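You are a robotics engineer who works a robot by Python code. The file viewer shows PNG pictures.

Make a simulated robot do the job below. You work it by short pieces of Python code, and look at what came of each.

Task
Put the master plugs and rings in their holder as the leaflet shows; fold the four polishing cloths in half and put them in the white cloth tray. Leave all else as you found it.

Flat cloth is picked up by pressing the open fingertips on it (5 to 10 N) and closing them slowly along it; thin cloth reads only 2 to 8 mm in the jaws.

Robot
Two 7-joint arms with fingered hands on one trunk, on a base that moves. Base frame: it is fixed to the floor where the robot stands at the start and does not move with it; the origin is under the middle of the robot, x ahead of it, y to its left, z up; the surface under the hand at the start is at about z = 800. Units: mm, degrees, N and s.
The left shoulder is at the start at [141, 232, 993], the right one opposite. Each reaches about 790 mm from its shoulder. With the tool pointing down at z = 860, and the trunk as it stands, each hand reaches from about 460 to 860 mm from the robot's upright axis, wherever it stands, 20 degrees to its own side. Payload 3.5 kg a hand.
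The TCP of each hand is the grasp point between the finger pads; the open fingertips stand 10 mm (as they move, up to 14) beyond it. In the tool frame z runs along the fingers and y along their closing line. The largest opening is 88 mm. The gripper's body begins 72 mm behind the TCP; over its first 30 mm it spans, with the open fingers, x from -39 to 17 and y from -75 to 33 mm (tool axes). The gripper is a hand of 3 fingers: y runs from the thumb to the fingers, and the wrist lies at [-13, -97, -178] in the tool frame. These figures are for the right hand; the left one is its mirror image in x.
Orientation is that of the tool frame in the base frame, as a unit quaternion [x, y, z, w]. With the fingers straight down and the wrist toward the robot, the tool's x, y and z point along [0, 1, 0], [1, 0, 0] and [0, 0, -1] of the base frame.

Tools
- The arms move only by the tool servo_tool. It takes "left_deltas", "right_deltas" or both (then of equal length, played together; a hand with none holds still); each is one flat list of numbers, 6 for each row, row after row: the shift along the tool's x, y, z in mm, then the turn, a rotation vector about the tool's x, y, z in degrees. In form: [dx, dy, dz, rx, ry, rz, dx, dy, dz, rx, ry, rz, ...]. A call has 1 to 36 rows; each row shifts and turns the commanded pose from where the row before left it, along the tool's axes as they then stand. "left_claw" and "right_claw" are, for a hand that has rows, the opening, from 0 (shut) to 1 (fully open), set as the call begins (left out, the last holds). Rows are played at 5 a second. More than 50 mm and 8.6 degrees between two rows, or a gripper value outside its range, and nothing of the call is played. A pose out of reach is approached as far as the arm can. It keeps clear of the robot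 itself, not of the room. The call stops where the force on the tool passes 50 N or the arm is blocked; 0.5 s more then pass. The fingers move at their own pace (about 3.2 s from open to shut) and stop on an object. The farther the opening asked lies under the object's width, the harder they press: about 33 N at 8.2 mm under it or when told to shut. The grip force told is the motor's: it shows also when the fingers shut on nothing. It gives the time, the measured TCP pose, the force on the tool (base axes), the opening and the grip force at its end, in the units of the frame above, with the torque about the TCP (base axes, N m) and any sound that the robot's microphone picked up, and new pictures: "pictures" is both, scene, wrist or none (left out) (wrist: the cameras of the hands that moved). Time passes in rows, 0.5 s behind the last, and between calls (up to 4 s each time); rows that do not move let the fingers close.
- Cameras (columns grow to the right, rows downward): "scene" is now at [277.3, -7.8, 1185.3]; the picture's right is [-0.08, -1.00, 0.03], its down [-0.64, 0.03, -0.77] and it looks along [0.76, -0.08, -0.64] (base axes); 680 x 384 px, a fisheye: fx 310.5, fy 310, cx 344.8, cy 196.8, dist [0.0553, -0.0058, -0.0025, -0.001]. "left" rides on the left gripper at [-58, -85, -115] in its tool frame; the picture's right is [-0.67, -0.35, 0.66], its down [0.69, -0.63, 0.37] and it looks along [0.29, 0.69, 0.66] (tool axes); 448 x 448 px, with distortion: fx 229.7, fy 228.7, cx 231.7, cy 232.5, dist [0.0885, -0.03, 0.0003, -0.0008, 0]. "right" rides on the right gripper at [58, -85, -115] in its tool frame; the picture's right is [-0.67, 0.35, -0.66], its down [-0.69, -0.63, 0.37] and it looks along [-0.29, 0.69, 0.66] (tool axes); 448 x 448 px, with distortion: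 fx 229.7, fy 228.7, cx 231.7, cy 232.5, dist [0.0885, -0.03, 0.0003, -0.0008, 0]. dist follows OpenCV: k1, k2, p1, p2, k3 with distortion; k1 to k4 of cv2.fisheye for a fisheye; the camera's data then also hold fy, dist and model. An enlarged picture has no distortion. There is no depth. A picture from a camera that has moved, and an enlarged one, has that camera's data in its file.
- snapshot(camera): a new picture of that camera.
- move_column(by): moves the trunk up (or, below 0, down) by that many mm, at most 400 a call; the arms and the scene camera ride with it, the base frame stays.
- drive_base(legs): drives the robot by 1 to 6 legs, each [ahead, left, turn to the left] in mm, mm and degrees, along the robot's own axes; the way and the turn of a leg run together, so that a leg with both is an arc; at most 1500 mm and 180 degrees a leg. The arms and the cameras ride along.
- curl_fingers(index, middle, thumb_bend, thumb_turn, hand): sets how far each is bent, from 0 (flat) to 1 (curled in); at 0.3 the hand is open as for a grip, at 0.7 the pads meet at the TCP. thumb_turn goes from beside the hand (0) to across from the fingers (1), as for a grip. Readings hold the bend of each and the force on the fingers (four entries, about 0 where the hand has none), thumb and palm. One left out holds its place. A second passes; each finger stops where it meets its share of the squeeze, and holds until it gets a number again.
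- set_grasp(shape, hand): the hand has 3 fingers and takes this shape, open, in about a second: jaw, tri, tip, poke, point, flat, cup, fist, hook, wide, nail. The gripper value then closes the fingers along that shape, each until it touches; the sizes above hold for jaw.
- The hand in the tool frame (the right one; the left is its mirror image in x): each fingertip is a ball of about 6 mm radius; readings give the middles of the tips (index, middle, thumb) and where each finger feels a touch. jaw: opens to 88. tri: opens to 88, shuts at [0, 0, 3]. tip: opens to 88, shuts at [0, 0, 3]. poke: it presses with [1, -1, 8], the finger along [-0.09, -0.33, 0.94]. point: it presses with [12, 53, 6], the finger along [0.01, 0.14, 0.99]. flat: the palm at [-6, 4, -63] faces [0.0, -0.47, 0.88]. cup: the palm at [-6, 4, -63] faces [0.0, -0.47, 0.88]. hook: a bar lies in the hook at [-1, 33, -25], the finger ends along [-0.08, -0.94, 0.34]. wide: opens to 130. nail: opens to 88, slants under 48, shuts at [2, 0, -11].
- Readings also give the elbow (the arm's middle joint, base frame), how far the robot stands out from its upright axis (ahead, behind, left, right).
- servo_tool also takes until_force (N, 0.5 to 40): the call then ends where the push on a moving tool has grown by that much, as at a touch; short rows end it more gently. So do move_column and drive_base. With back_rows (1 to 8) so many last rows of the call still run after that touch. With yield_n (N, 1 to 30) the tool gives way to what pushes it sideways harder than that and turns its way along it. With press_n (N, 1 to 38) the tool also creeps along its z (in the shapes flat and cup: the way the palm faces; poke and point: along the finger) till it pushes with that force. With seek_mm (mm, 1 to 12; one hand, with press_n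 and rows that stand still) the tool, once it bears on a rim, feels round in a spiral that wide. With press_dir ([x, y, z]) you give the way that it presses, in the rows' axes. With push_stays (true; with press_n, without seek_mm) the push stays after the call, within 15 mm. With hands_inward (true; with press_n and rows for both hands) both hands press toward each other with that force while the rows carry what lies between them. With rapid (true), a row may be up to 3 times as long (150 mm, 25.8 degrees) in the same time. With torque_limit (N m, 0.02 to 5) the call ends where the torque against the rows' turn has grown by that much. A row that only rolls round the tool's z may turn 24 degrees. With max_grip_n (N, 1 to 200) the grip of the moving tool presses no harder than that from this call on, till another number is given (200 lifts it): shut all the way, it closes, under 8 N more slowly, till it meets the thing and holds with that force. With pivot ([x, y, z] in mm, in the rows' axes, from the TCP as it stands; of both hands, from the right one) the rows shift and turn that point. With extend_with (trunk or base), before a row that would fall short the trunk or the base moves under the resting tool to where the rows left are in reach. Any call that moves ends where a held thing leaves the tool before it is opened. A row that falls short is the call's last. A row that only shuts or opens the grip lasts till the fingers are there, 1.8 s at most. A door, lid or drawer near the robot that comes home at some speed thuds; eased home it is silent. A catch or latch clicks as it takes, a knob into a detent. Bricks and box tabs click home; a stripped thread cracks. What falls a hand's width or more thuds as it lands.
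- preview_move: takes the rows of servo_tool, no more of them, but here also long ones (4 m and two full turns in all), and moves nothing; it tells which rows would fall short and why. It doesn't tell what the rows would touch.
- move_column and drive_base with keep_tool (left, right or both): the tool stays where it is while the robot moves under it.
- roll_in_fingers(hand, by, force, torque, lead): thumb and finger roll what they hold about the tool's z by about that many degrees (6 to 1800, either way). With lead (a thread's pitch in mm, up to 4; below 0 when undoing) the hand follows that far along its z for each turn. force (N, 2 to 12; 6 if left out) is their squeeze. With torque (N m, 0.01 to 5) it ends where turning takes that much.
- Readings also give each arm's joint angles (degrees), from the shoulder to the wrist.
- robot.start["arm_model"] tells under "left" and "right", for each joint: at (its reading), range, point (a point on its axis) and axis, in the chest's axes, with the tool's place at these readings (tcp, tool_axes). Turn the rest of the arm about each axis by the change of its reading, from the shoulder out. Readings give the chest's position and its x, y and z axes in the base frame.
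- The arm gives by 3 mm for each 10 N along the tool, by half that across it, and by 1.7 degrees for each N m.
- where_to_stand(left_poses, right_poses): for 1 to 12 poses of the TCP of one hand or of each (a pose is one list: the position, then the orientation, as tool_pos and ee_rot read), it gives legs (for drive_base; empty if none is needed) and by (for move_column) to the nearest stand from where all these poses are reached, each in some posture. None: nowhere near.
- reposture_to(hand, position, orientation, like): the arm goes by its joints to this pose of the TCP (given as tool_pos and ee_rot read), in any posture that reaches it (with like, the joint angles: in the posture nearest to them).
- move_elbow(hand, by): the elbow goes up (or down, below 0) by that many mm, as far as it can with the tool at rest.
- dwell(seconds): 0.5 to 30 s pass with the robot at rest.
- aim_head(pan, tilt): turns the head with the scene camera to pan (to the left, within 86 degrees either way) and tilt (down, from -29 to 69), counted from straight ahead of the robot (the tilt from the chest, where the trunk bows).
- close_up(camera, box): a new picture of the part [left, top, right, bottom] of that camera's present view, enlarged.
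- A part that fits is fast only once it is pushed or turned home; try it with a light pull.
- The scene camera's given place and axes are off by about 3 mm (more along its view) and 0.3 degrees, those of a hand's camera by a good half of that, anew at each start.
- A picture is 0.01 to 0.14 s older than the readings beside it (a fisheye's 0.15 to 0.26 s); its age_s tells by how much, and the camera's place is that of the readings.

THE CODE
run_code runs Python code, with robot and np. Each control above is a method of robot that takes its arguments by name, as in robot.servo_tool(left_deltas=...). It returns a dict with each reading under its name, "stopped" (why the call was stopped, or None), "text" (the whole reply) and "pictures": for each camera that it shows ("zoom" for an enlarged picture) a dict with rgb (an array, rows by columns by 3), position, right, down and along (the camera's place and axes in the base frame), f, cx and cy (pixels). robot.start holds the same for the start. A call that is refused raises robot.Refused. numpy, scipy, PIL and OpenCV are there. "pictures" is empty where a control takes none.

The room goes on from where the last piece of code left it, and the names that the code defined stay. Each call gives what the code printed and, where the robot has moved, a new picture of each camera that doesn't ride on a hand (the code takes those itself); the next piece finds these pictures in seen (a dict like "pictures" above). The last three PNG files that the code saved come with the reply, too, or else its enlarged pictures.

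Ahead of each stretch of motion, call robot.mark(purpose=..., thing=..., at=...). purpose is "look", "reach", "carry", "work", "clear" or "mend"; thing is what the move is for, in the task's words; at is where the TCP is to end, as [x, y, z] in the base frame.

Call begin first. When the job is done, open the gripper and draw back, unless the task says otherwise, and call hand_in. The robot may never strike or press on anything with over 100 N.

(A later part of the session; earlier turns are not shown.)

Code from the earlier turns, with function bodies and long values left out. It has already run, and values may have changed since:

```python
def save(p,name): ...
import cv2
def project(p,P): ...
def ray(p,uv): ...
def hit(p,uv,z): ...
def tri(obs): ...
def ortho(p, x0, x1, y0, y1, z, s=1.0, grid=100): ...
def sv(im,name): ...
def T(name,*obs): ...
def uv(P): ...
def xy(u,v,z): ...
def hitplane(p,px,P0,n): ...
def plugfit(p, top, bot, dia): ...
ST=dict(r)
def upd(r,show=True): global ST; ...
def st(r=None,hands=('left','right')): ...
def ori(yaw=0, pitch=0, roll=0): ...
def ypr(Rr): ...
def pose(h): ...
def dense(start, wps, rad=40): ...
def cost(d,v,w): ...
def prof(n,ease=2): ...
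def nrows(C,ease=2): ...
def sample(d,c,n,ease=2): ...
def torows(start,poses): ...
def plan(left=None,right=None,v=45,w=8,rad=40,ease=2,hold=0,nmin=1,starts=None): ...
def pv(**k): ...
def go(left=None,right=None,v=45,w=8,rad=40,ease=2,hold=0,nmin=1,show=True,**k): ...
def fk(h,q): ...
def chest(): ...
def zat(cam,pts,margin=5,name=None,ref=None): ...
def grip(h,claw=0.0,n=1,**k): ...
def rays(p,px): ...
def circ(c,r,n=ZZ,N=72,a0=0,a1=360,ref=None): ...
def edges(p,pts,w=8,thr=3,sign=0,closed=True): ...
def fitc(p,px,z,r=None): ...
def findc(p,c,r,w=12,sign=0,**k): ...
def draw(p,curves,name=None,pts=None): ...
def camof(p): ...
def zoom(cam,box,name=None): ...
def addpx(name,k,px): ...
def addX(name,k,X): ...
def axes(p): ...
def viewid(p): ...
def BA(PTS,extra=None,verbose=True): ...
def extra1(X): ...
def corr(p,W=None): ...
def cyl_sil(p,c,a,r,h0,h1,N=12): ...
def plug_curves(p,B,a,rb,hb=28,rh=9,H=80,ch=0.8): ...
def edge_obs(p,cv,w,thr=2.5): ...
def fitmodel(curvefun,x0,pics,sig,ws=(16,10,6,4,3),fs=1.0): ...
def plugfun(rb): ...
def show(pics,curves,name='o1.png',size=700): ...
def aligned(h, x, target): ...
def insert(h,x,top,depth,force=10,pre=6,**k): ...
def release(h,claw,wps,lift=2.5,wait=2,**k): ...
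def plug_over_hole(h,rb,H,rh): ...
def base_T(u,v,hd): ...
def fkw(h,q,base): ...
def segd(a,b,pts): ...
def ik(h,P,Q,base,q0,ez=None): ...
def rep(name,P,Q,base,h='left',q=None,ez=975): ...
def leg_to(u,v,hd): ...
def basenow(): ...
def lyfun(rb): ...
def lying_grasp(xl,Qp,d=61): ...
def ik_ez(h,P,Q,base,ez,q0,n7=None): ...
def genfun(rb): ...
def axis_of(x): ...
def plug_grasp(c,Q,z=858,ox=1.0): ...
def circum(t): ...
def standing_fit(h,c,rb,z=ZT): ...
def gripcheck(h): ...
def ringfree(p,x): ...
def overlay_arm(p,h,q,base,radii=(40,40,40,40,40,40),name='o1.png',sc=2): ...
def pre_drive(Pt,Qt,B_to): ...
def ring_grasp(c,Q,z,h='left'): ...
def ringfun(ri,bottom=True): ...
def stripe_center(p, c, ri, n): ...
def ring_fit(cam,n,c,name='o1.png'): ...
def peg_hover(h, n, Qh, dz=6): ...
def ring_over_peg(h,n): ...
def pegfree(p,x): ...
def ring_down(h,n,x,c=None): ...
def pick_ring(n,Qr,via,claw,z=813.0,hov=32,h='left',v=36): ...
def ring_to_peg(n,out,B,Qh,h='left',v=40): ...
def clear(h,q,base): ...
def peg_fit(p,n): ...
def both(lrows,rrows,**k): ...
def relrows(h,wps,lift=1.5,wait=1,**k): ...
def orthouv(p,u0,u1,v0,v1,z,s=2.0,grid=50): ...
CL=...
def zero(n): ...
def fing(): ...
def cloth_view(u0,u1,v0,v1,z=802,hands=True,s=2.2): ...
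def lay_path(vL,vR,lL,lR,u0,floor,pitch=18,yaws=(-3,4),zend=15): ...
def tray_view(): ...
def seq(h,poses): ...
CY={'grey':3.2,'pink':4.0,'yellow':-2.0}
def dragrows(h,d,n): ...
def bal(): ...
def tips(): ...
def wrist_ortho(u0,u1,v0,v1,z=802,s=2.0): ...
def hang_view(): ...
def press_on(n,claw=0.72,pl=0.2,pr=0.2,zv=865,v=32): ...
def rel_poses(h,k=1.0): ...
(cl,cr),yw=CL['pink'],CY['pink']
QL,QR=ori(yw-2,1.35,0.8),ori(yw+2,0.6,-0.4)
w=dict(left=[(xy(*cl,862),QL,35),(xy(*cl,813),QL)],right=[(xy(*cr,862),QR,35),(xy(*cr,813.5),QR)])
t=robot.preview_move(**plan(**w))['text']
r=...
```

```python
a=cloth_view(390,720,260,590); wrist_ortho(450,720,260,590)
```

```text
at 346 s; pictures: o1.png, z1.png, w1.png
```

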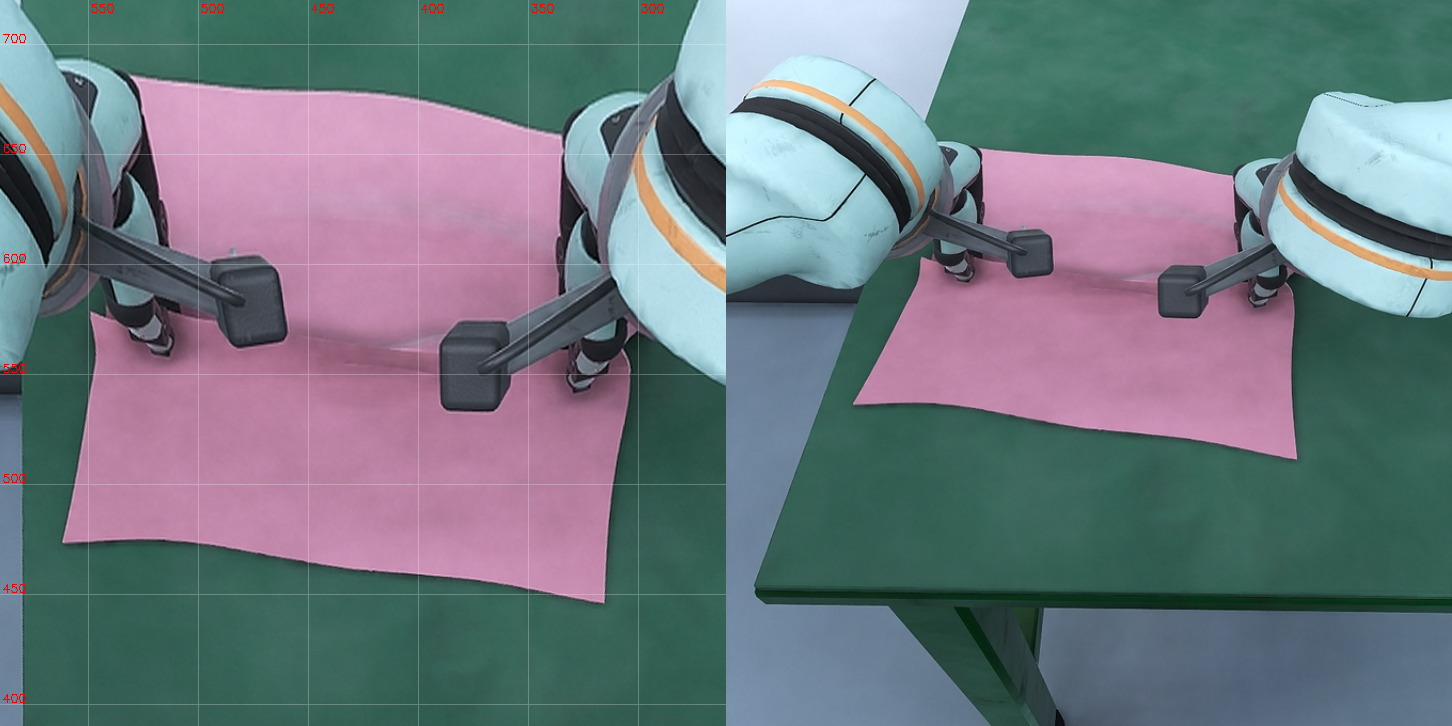

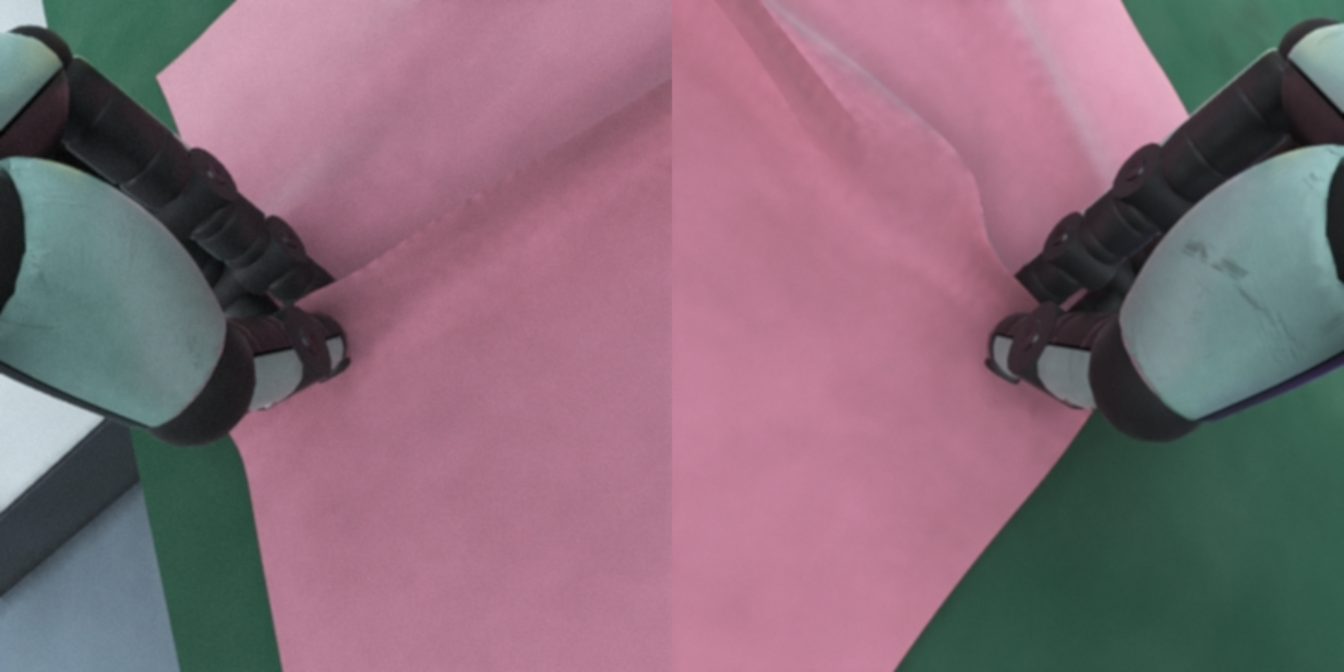

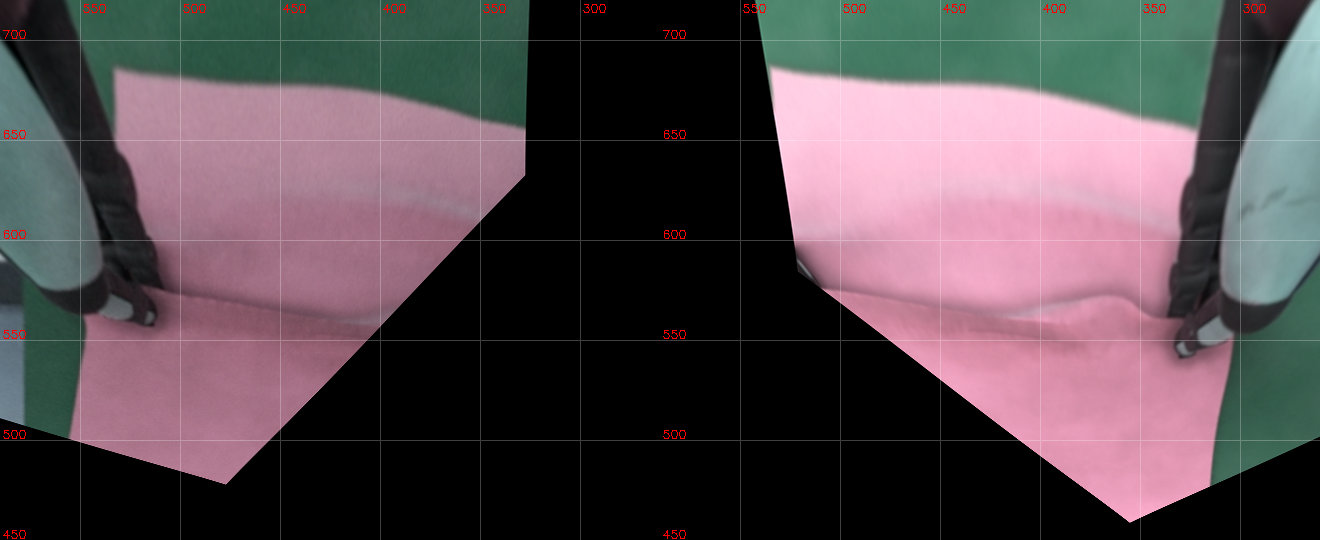

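```python
robot.mark(purpose='carry',thing='pink polishing cloth',at=list(xy(576,517,868)))
r=go(left=[(xy(576,517,868),ori(1.5,1.5,0.5))],right=[(xy(564,327,868),ori(5.5,1.5))],v=12,max_grip_n=14); tips()
```

```text
t 347.7 stopped: None base [-98.2, 380.6, 16.2] chest [-14.7, 402.3, 985.1]
  left [420.5 650.2 865. ] uv [576.3 517.2 865. ] ypr [1.6 1.  0.9] F [0.0, -0.7, -0.1] w 0.0 g 13.9 elb [400. 789. 958.] q [89.9, 55.8, -47.3, 119.4, 97.0, -124.1, 116.3]
  right [458.8 461.9 864.4] uv [563.9 325.4 864.4] ypr [5.3 1.2 0. ] F [-0.5, 2.6, -1.3] w 0.0 g 14.4 elb [ 403.   27. 1099.] q [125.3, 60.9, -90.3, 120.7, -138.6, 86.9, -115.9]
  TEXT: ["left joints allow a turn about the tool's z of: [130.0, -90.0]", "right joints allow a turn about the tool's z of: [330.0, -40.0]"]
  left [[574.6, 510.7, 863.2], [572.9, 525.7, 861.7], [564.1, 516.6, 861.8]] [0.71, 0.72, 0.64, 1.0]
  right [[560.2, 330.1, 862.4], [561.4, 318.0, 861.9], [548.9, 325.5, 861.6]] [0.72, 0.72, 0.61, 1.0]
at 348 s; pictures: scene
```

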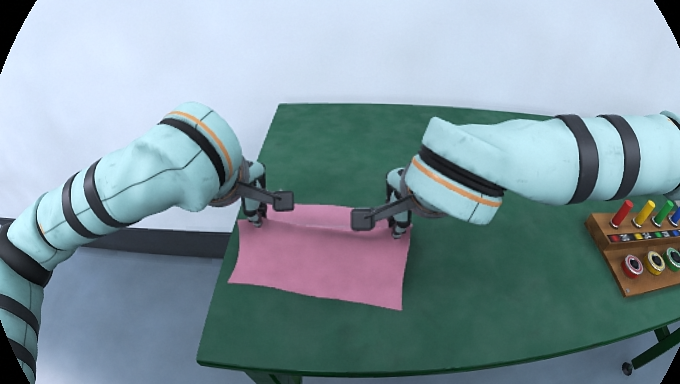

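```python
a=cloth_view(390,720,260,590)
```

```text
at 348 s; pictures: o1.png, z1.png
```

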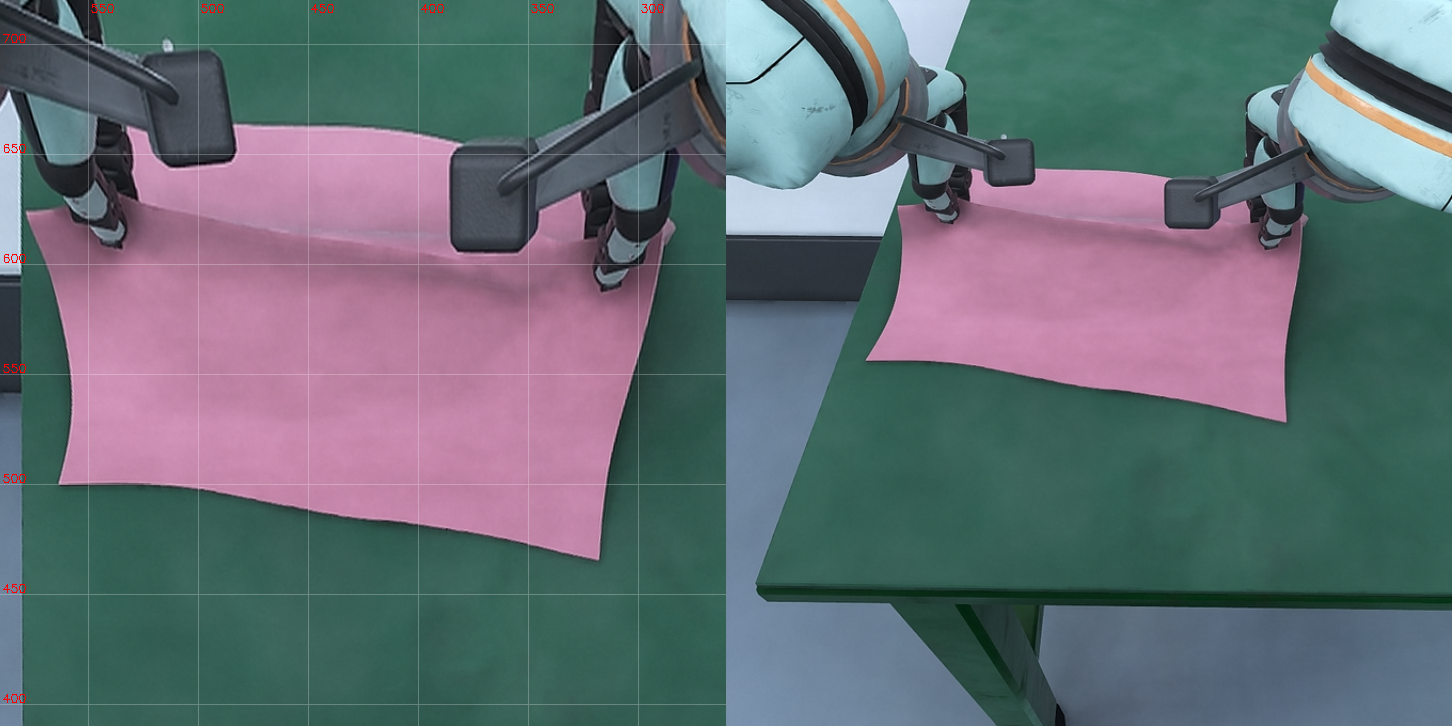

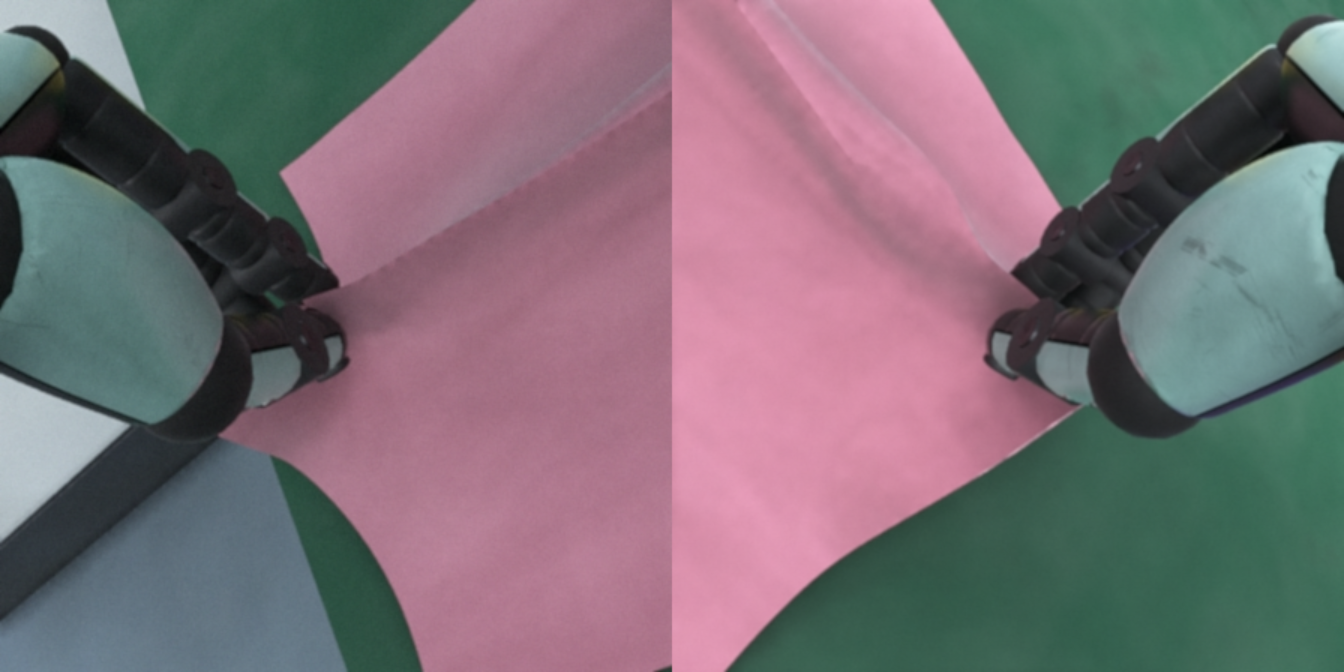

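```python
bu,bv,bh=basenow()
def rob(a,l,z): 
    c,s=np.cos(np.radians(bh)),np.sin(np.radians(bh)); return xy(bu+a*c-l*s,bv+a*s+l*c,z)
eL,eR=rob(755,62,992),rob(755,-130,992)
robot.mark(purpose='carry',thing='pink polishing cloth',at=list(eL))
w=dict(left=[(xy(582,516,965),ori(0,3),50),(eL,ori(-3+bh,4))],right=[(xy(573,324,965),ori(5,3),50),(eR,ori(3.5+bh,4))])
t=robot.preview_move(**plan(**w,v=26))['text'].split('\n')[0]; print(t); assert t.startswith('every')
r=go(**w,v=26)
```

```text
every row is in reach
t 351.6 stopped: None base [-98.3, 380.6, 16.2] chest [-13.5, 402.2, 984.4]
  left [608.4 649.8 992.8] uv [757.5 467.6 992.8] ypr [-2.2  4.6 -0.1] F [-1.6, -1.6, 0.8] w 0.0 g 14.3 elb [ 447.  644. 1027.] q [112.1, 31.5, -39.9, 57.4, 79.9, -106.9, 70.3]
  right [662.4 467.  991.7] uv [761.7 277.  991.7] ypr [4.4 4.2 0. ] F [-1.1, 1.9, -0.2] w 0.0 g 14.2 elb [ 421.   87. 1112.] q [129.3, 49.6, -86.5, 62.9, -117.7, 78.7, -160.6]
  TEXT: ["left joints allow a turn about the tool's z of: [50.0, -50.0]", "right joints allow a turn about the tool's z of: [60.0, -10.0]"]
at 352 s; pictures: scene
```

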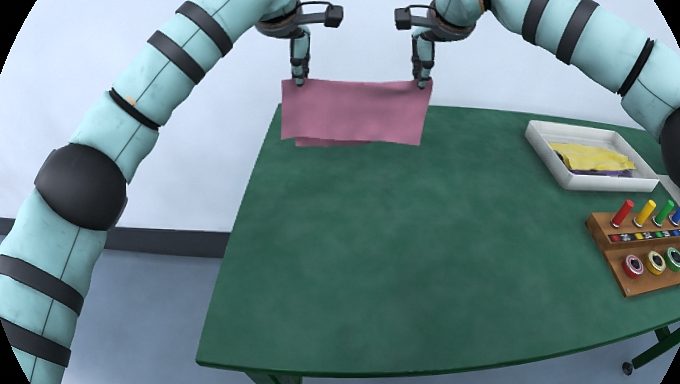

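```python
hang_view()
```

```text
at 352 s; pictures: o1.png, z1.png
```

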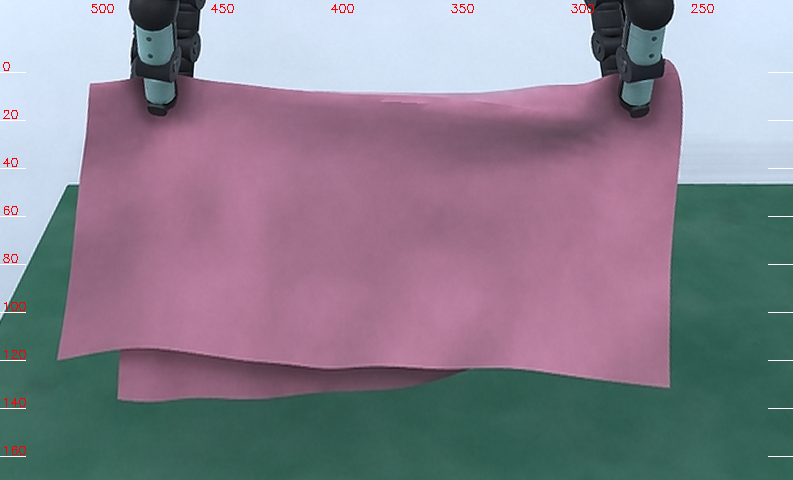

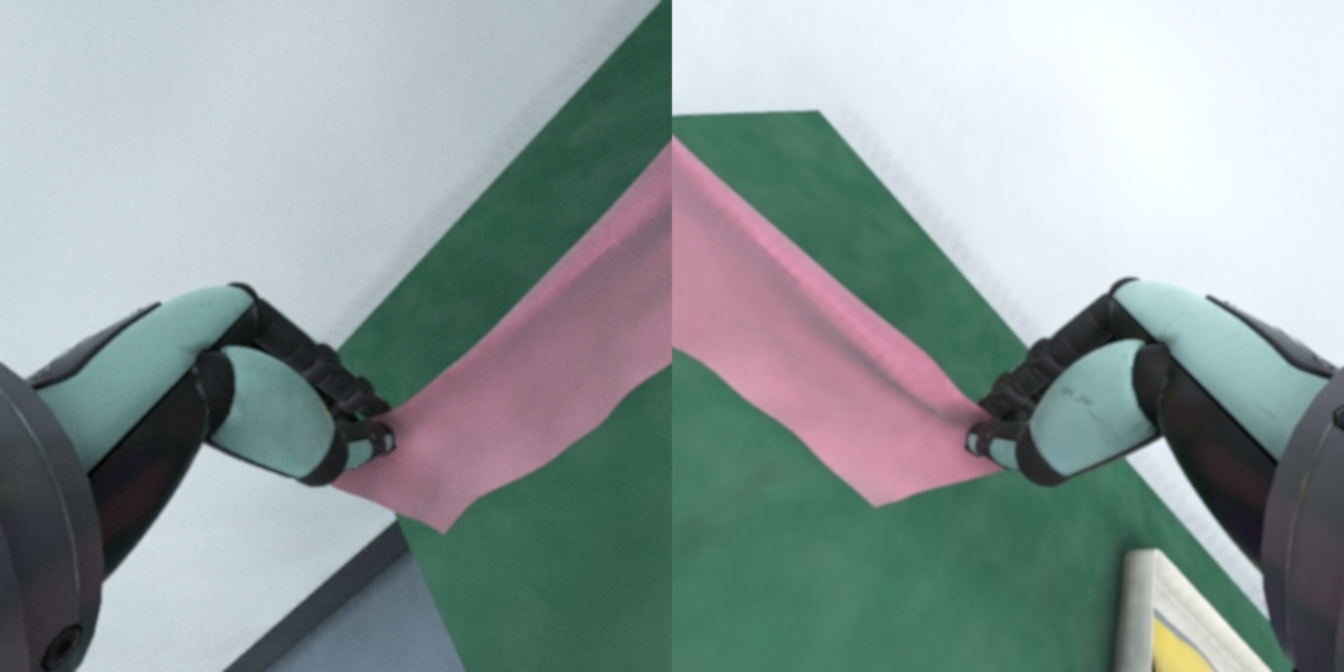

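```python
LP=lay_path(-144,-335.5,122,120,884,816,zend=27)
Bt=base_T(120,-198,0); q=np.array(ST['right_joint angles'])
for i,x in enumerate([(xy(876,-328,992),ori(3.5,4))]+LP['right']): q=rep(str(i),x[0],x[1],Bt,'right',q,ez=None)
robot.mark(purpose='carry',thing='pink polishing cloth',at=list(LP['left'][0][0]))
r=upd(robot.drive_base(legs=[leg_to(118,-200,0)])); print(basenow())
```

```text
0          err   0.0 q [ 128.   49.  -86.   60. -117.   78. -162.] elb [ 530. -506. 1111.] clr [172.  92. 113. 183. 182.]
1          err   0.0 q [ 122.   51.  -86.   66. -120.   71. -156.] elb [ 534. -524. 1086.] clr [157.  60.  88. 170. 200.]
2          err   0.0 q [ 121.   56.  -86.   79. -127.   70. -145.] elb [ 524. -551. 1083.] clr [163.  62.  80. 168. 191.]
3          err   0.0 q [ 108.   67.  -86.  113. -161.   74. -115.] elb [ 499. -611. 1040.] clr [163.  78.  81. 168. 144.]
t 356.1 stopped: None base [166.8, -172.2, 14.4] chest [249.5, -150.9, 984.4]
  left [878.3  79.7 992.8] uv [ 868.5 -153.4  992.8] ypr [-3.8  4.5 -0.5] F [-0.2, -0.8, 0.2] w 0.0 g 13.9 elb [ 562.   32. 1027.] q [112.1, 31.5, -39.7, 57.1, 80.0, -106.7, 70.1]
  right [ 926.9 -104.9  991.2] uv [ 867.  -344.3  991.2] ypr [ 2.8  4.3 -0. ] F [0.0, 2.2, -0.7] w 0.0 g 14.1 elb [ 522. -525. 1112.] q [129.3, 49.5, -86.5, 62.9, -117.6, 78.7, -160.7]
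(np.float64(115.8), np.float64(-209.9), -0.8)
at 356 s; pictures: scene
```

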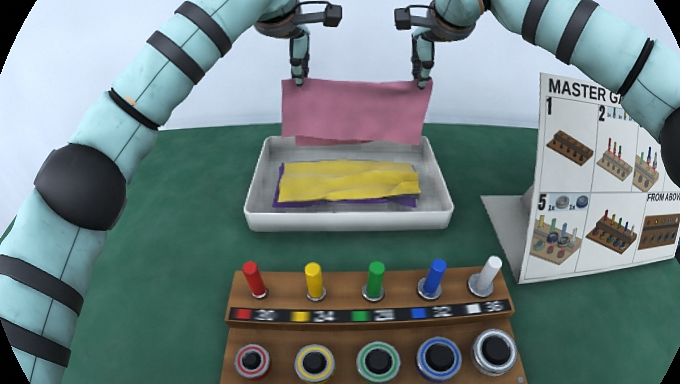

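```python
a=tray_view()
pl=robot.snapshot(camera='left')['pictures']['left']; P,Q=pose('left'); print(pl['position'],P+Q.apply([-58,-85,-115]))
```

```text
[ 797.2    5.2 1101.4] [ 797.6    5.2 1101.2]
at 358 s; pictures: o1.png, z1.png
```

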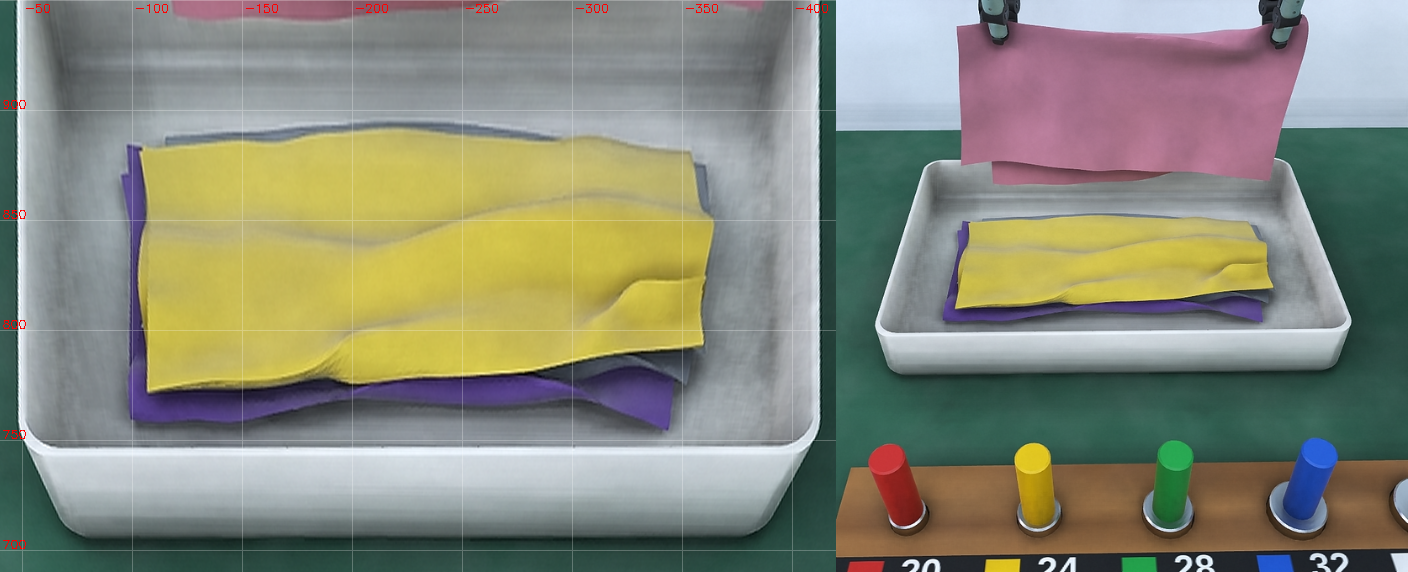

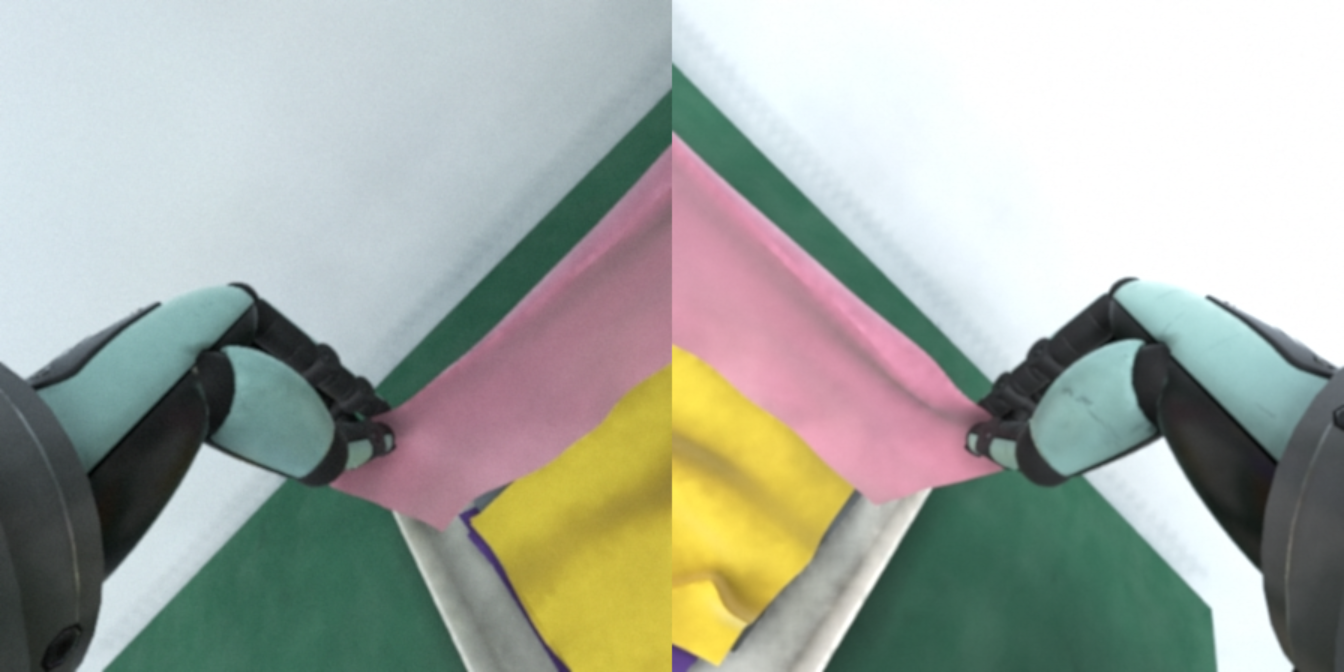

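```python
vL,vR=-145,-336.5
w=dict(left=[(xy(891,vL,972),ori(-3,5),12),(xy(886,vL,954),ori(-3,6),10),(xy(862,vL,930),ori(-3,8),15),(xy(776,vL,843),ori(-3,18))],
       right=[(xy(891,vR,968),ori(4,5),12),(xy(886,vR,946),ori(4,6),10),(xy(862,vR,924),ori(4,8),15),(xy(775,vR,843),ori(4,18))])
robot.mark(purpose='work',thing='pink polishing cloth',at=list(w['left'][-1][0]))
t=robot.preview_move(**plan(**w,v=13))['text'].split('\n')[0]; print(t); assert t.startswith('every')
r=go(**w,v=13)
```

```text
every row is in reach
t 362.2 stopped: None base [166.7, -172.0, 14.4] chest [248.6, -150.5, 984.1]
  left [787.2  64.  843.2] uv [ 776.4 -144.6  843.2] ypr [-3.  17.6  0.3] F [-0.2, -1.4, -0.2] w 0.0 g 14.1 elb [531. 131. 899.] q [83.4, 42.9, -46.5, 107.2, 59.7, -106.6, 98.0]
  right [ 834.9 -121.2  843.6] uv [ 773.9 -335.9  843.6] ypr [ 3.9 17.8 -0. ] F [1.7, 2.1, -0.7] w 0.0 g 14.6 elb [ 500. -608. 1055.] q [114.9, 64.0, -91.6, 111.9, -159.3, 73.0, -111.5]
  TEXT: ["left joints allow a turn about the tool's z of: [300.0, -40.0]", "right joints allow a turn about the tool's z of: [330.0, -40.0]"]
at 362 s; pictures: scene
```

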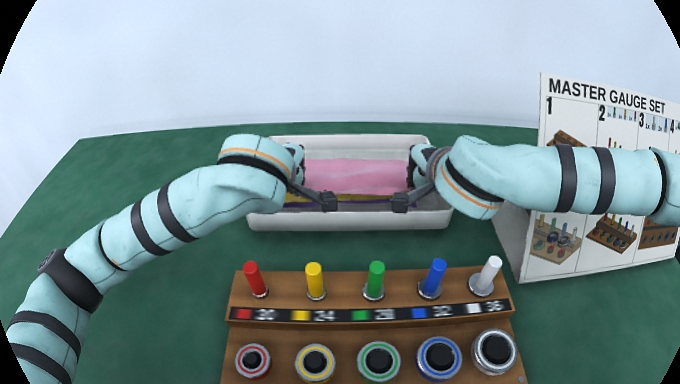

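```python
a=tray_view()
```

```text
at 362 s; pictures: o1.png, z1.png
```

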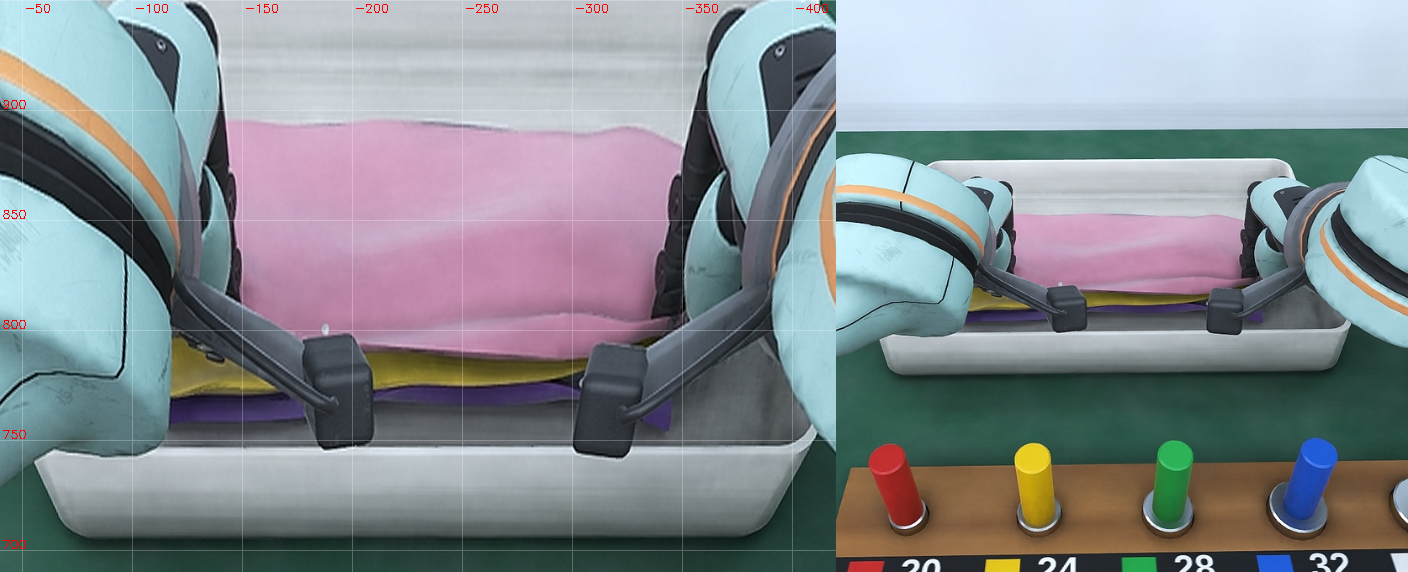

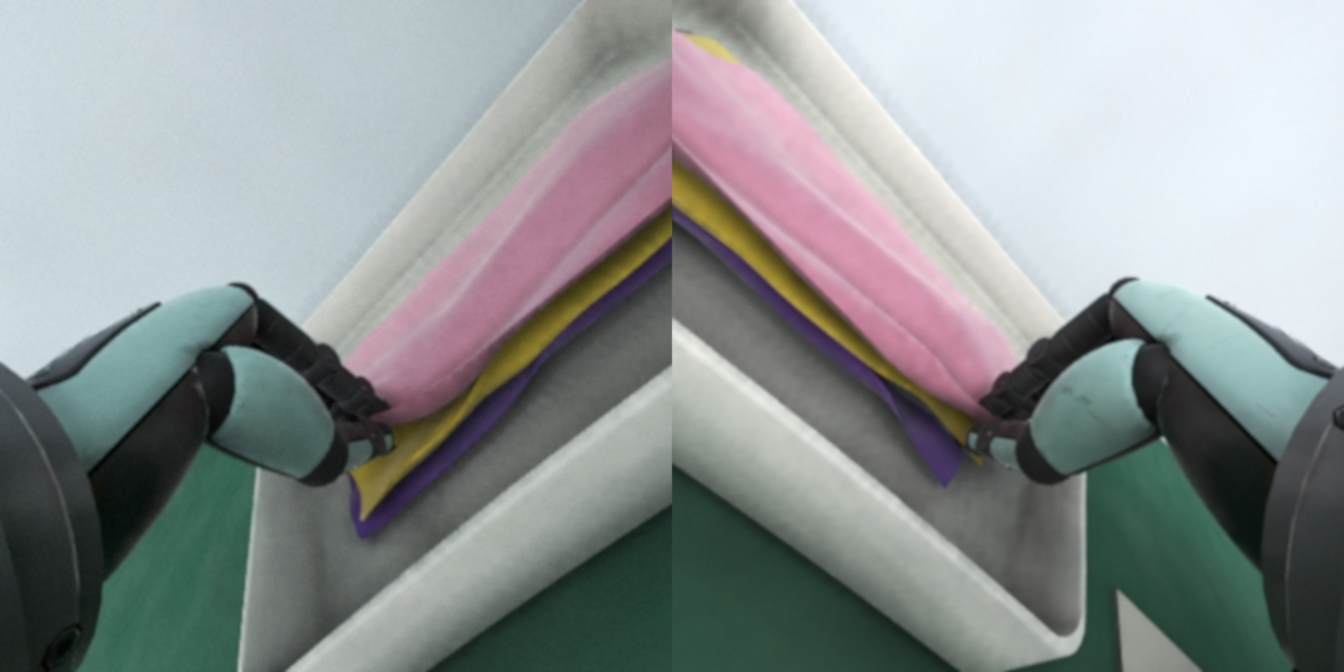

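```python
robot.mark(purpose='clear',thing='pink polishing cloth',at=list(xy(752,-145,935)))
r=both(seq('left',rel_poses('left',0.8)),seq('right',rel_poses('right',0.7)),left_claw=0.35,right_claw=0.35)
```

```text
t 365.3 stopped: None base [166.7, -172.0, 14.4] chest [248.6, -150.5, 984.1]
  left [761.   57.2 935. ] uv [ 749.4 -144.3  935. ] ypr [-2.9  5.3 -0.2] F [0.4, 0.0, 0.0] w 31.5 g 0.1 elb [549. 115. 971.] q [97.7, 43.9, -41.3, 101.4, 93.2, -126.1, 104.6]
  right [ 813.4 -127.4  935.5] uv [ 751.5 -336.2  935.5] ypr [4.1 5.2 0. ] F [-0.7, 1.5, -1.8] w 31.2 g 0.0 elb [ 484. -602. 1110.] q [127.7, 65.7, -87.5, 104.7, -129.7, 80.7, -134.5]
  TEXT: ["left joints allow a turn about the tool's z of: [130.0, -90.0]", "right joints allow a turn about the tool's z of: [130.0, -30.0]"]
at 365 s; pictures: scene
```

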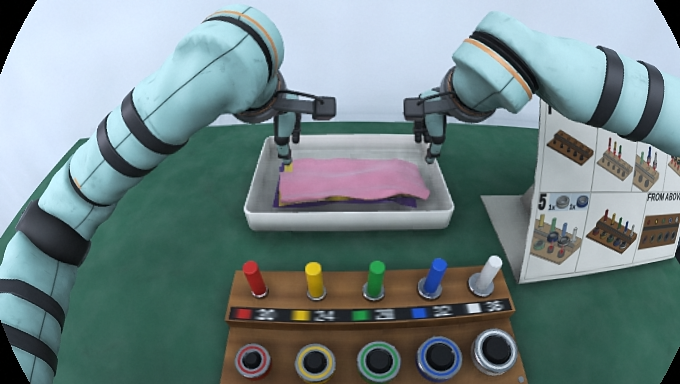

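```python
a=tray_view()
box=[xy(750,-90,805),xy(900,-90,805),xy(750,-370,805),xy(900,-370,835)]
p2=zat('left',box,5); p3=zat('right',box,5)
sv(cv2.resize(np.hstack([p2['rgb'],p3['rgb']]),None,fx=1.7,fy=1.7,interpolation=cv2.INTER_CUBIC),'z2.png')
```

```text
at 365 s; pictures: o1.png, z1.png, z2.png
```

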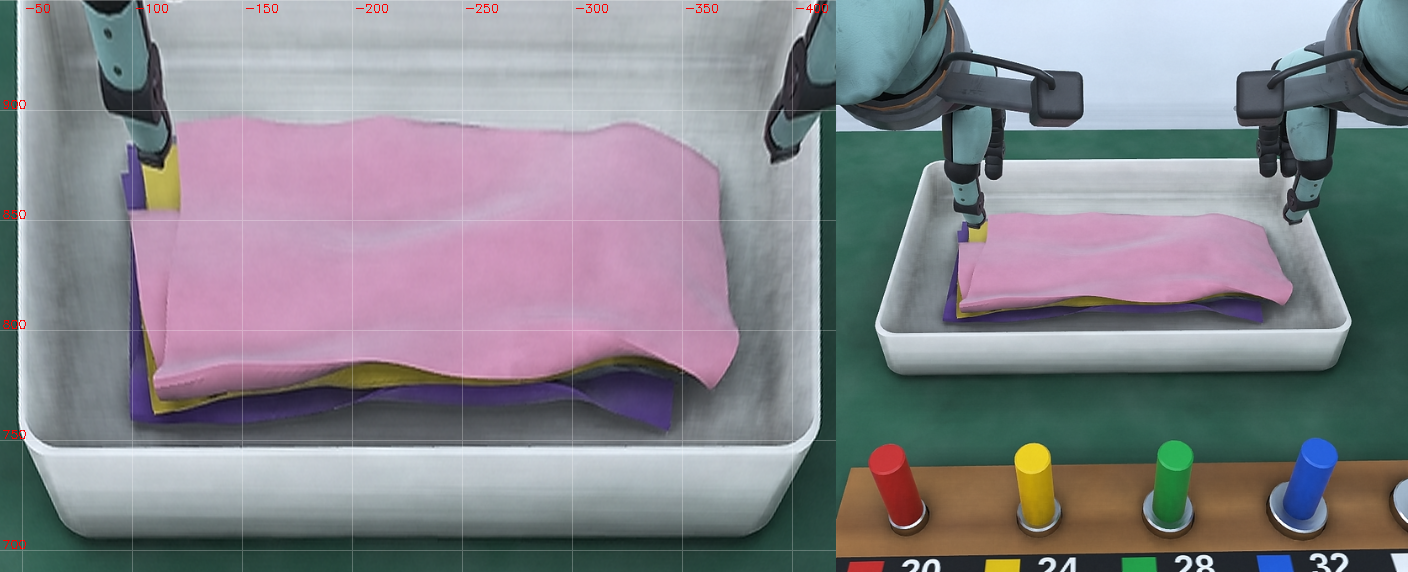

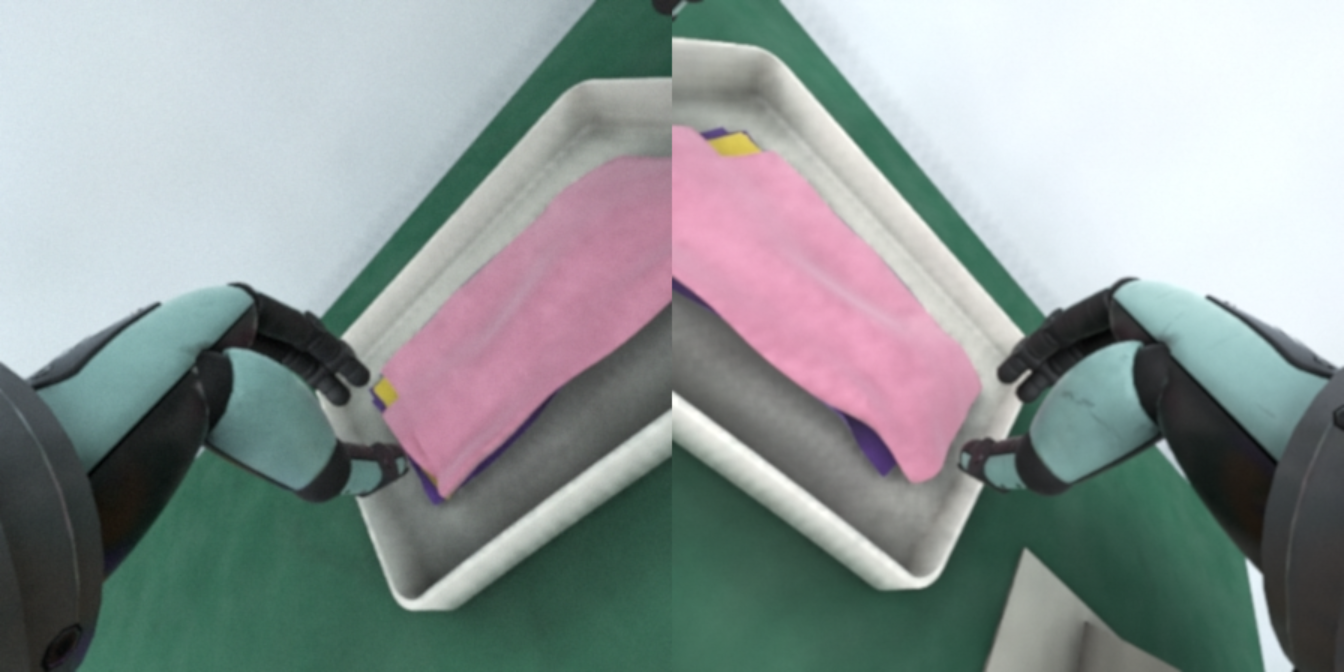

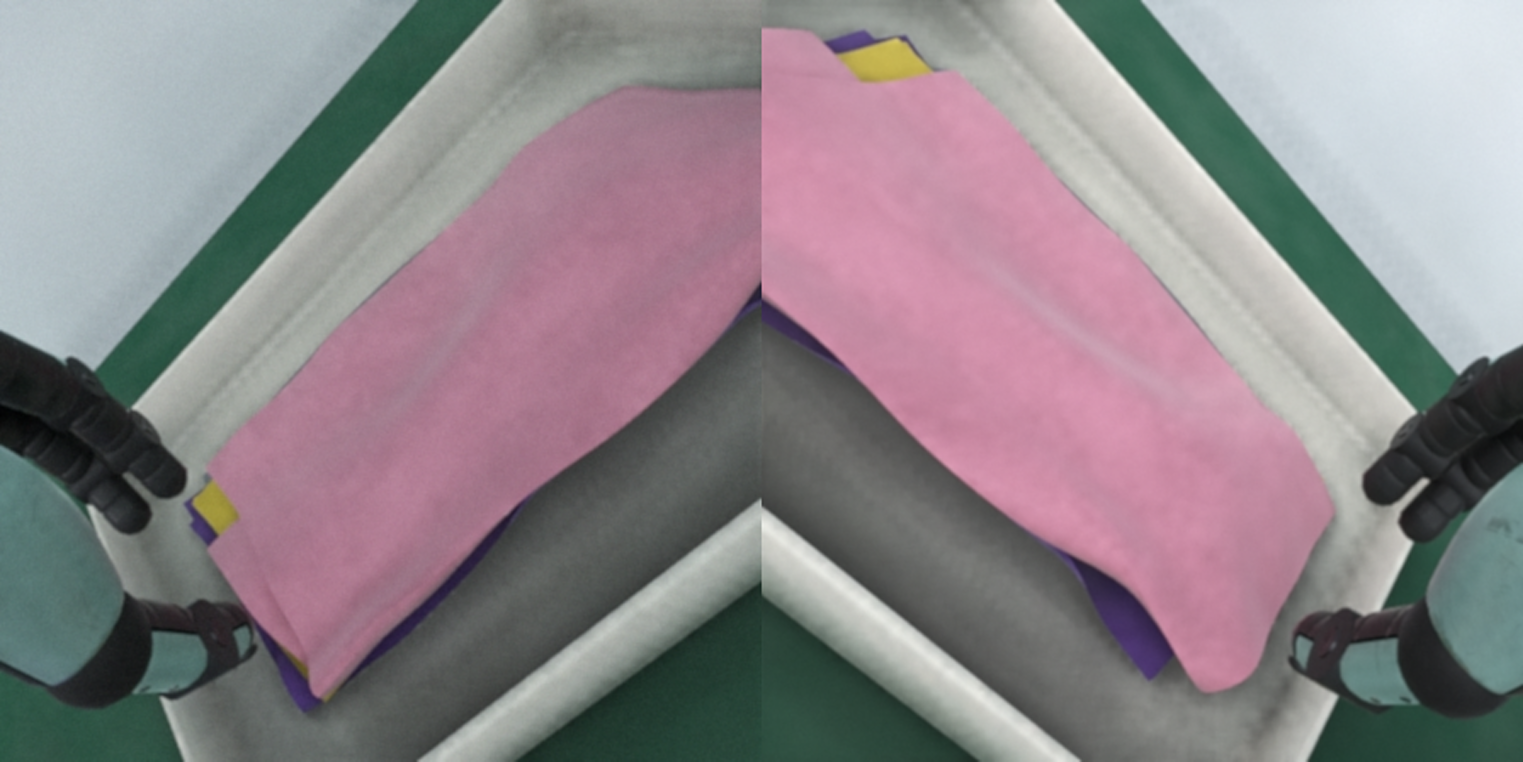

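```python
box=[xy(745,-85,805),xy(900,-85,805),xy(745,-175,835),xy(900,-175,835)]
ps=[zat(c,box,4) for c in('scene','left','right')]
ims=[cv2.resize(p['rgb'],(600,600),interpolation=cv2.INTER_CUBIC) for p in ps]
sv(np.hstack(ims),'z1.png'); print([p['rgb'].shape for p in ps])
```

```text
[(680, 680, 3), (448, 448, 3), (448, 448, 3)]
at 365 s; pictures: z1.png
```

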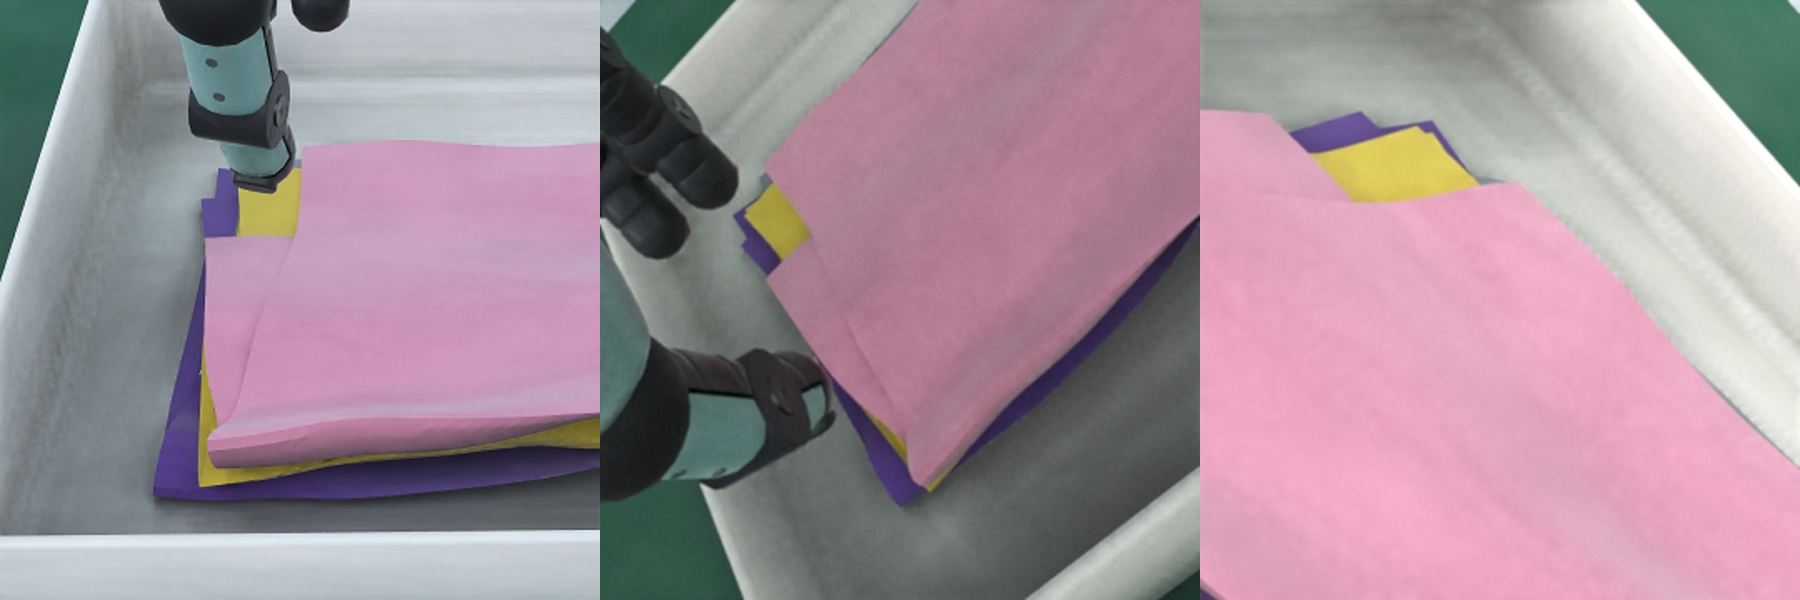

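```python
pc=[corr(p) for p in ps]; sc=[680/600,448/600,448/600]
def T3(name,*px):
    obs=[(pc[i],np.array([q[0]-600*i,q[1]])*sc[i]) for i,q in enumerate(px) if q is not None]
    X,e=tri(obs); print(name,np.round(uv(X),1),np.round(e,1)); return X
TL=T3('top corner',(303,146),(766,164),(1521,184))
BL=T3('bottom corner',(205,238),(767,278),(1267,113))
XX=T3('edge crossing',(295,237),(810,236),(1354,202))
FD=T3('fold',(210,445),(919,486),None)
YL=T3('yellow corner',None,(746,209),(1419,125))
PU=T3('purple near',(153,496),(903,507),None)
YN=T3('yellow near',(200,487),(931,492),None)
```

```text
top corner [ 881.7 -122.9  816.9] [0.7 0.9 0.4]
bottom corner [ 840.3 -102.2  819.2] [0.3 0.5 0.5]
edge crossing [ 838.3 -124.8  821.3] [0.7 0.4 0.5]
fold [ 746.  -118.5  836.8] [0.2 0.2]
yellow corner [ 865.5 -110.5  823.3] [0.2 0.2]
purple near [ 757.2 -100.4  809.4] [0.3 0.3]
yellow near [ 751.6 -113.   818. ] [0.1 0.1]
at 365 s; pictures: none, as the robot has not moved
```

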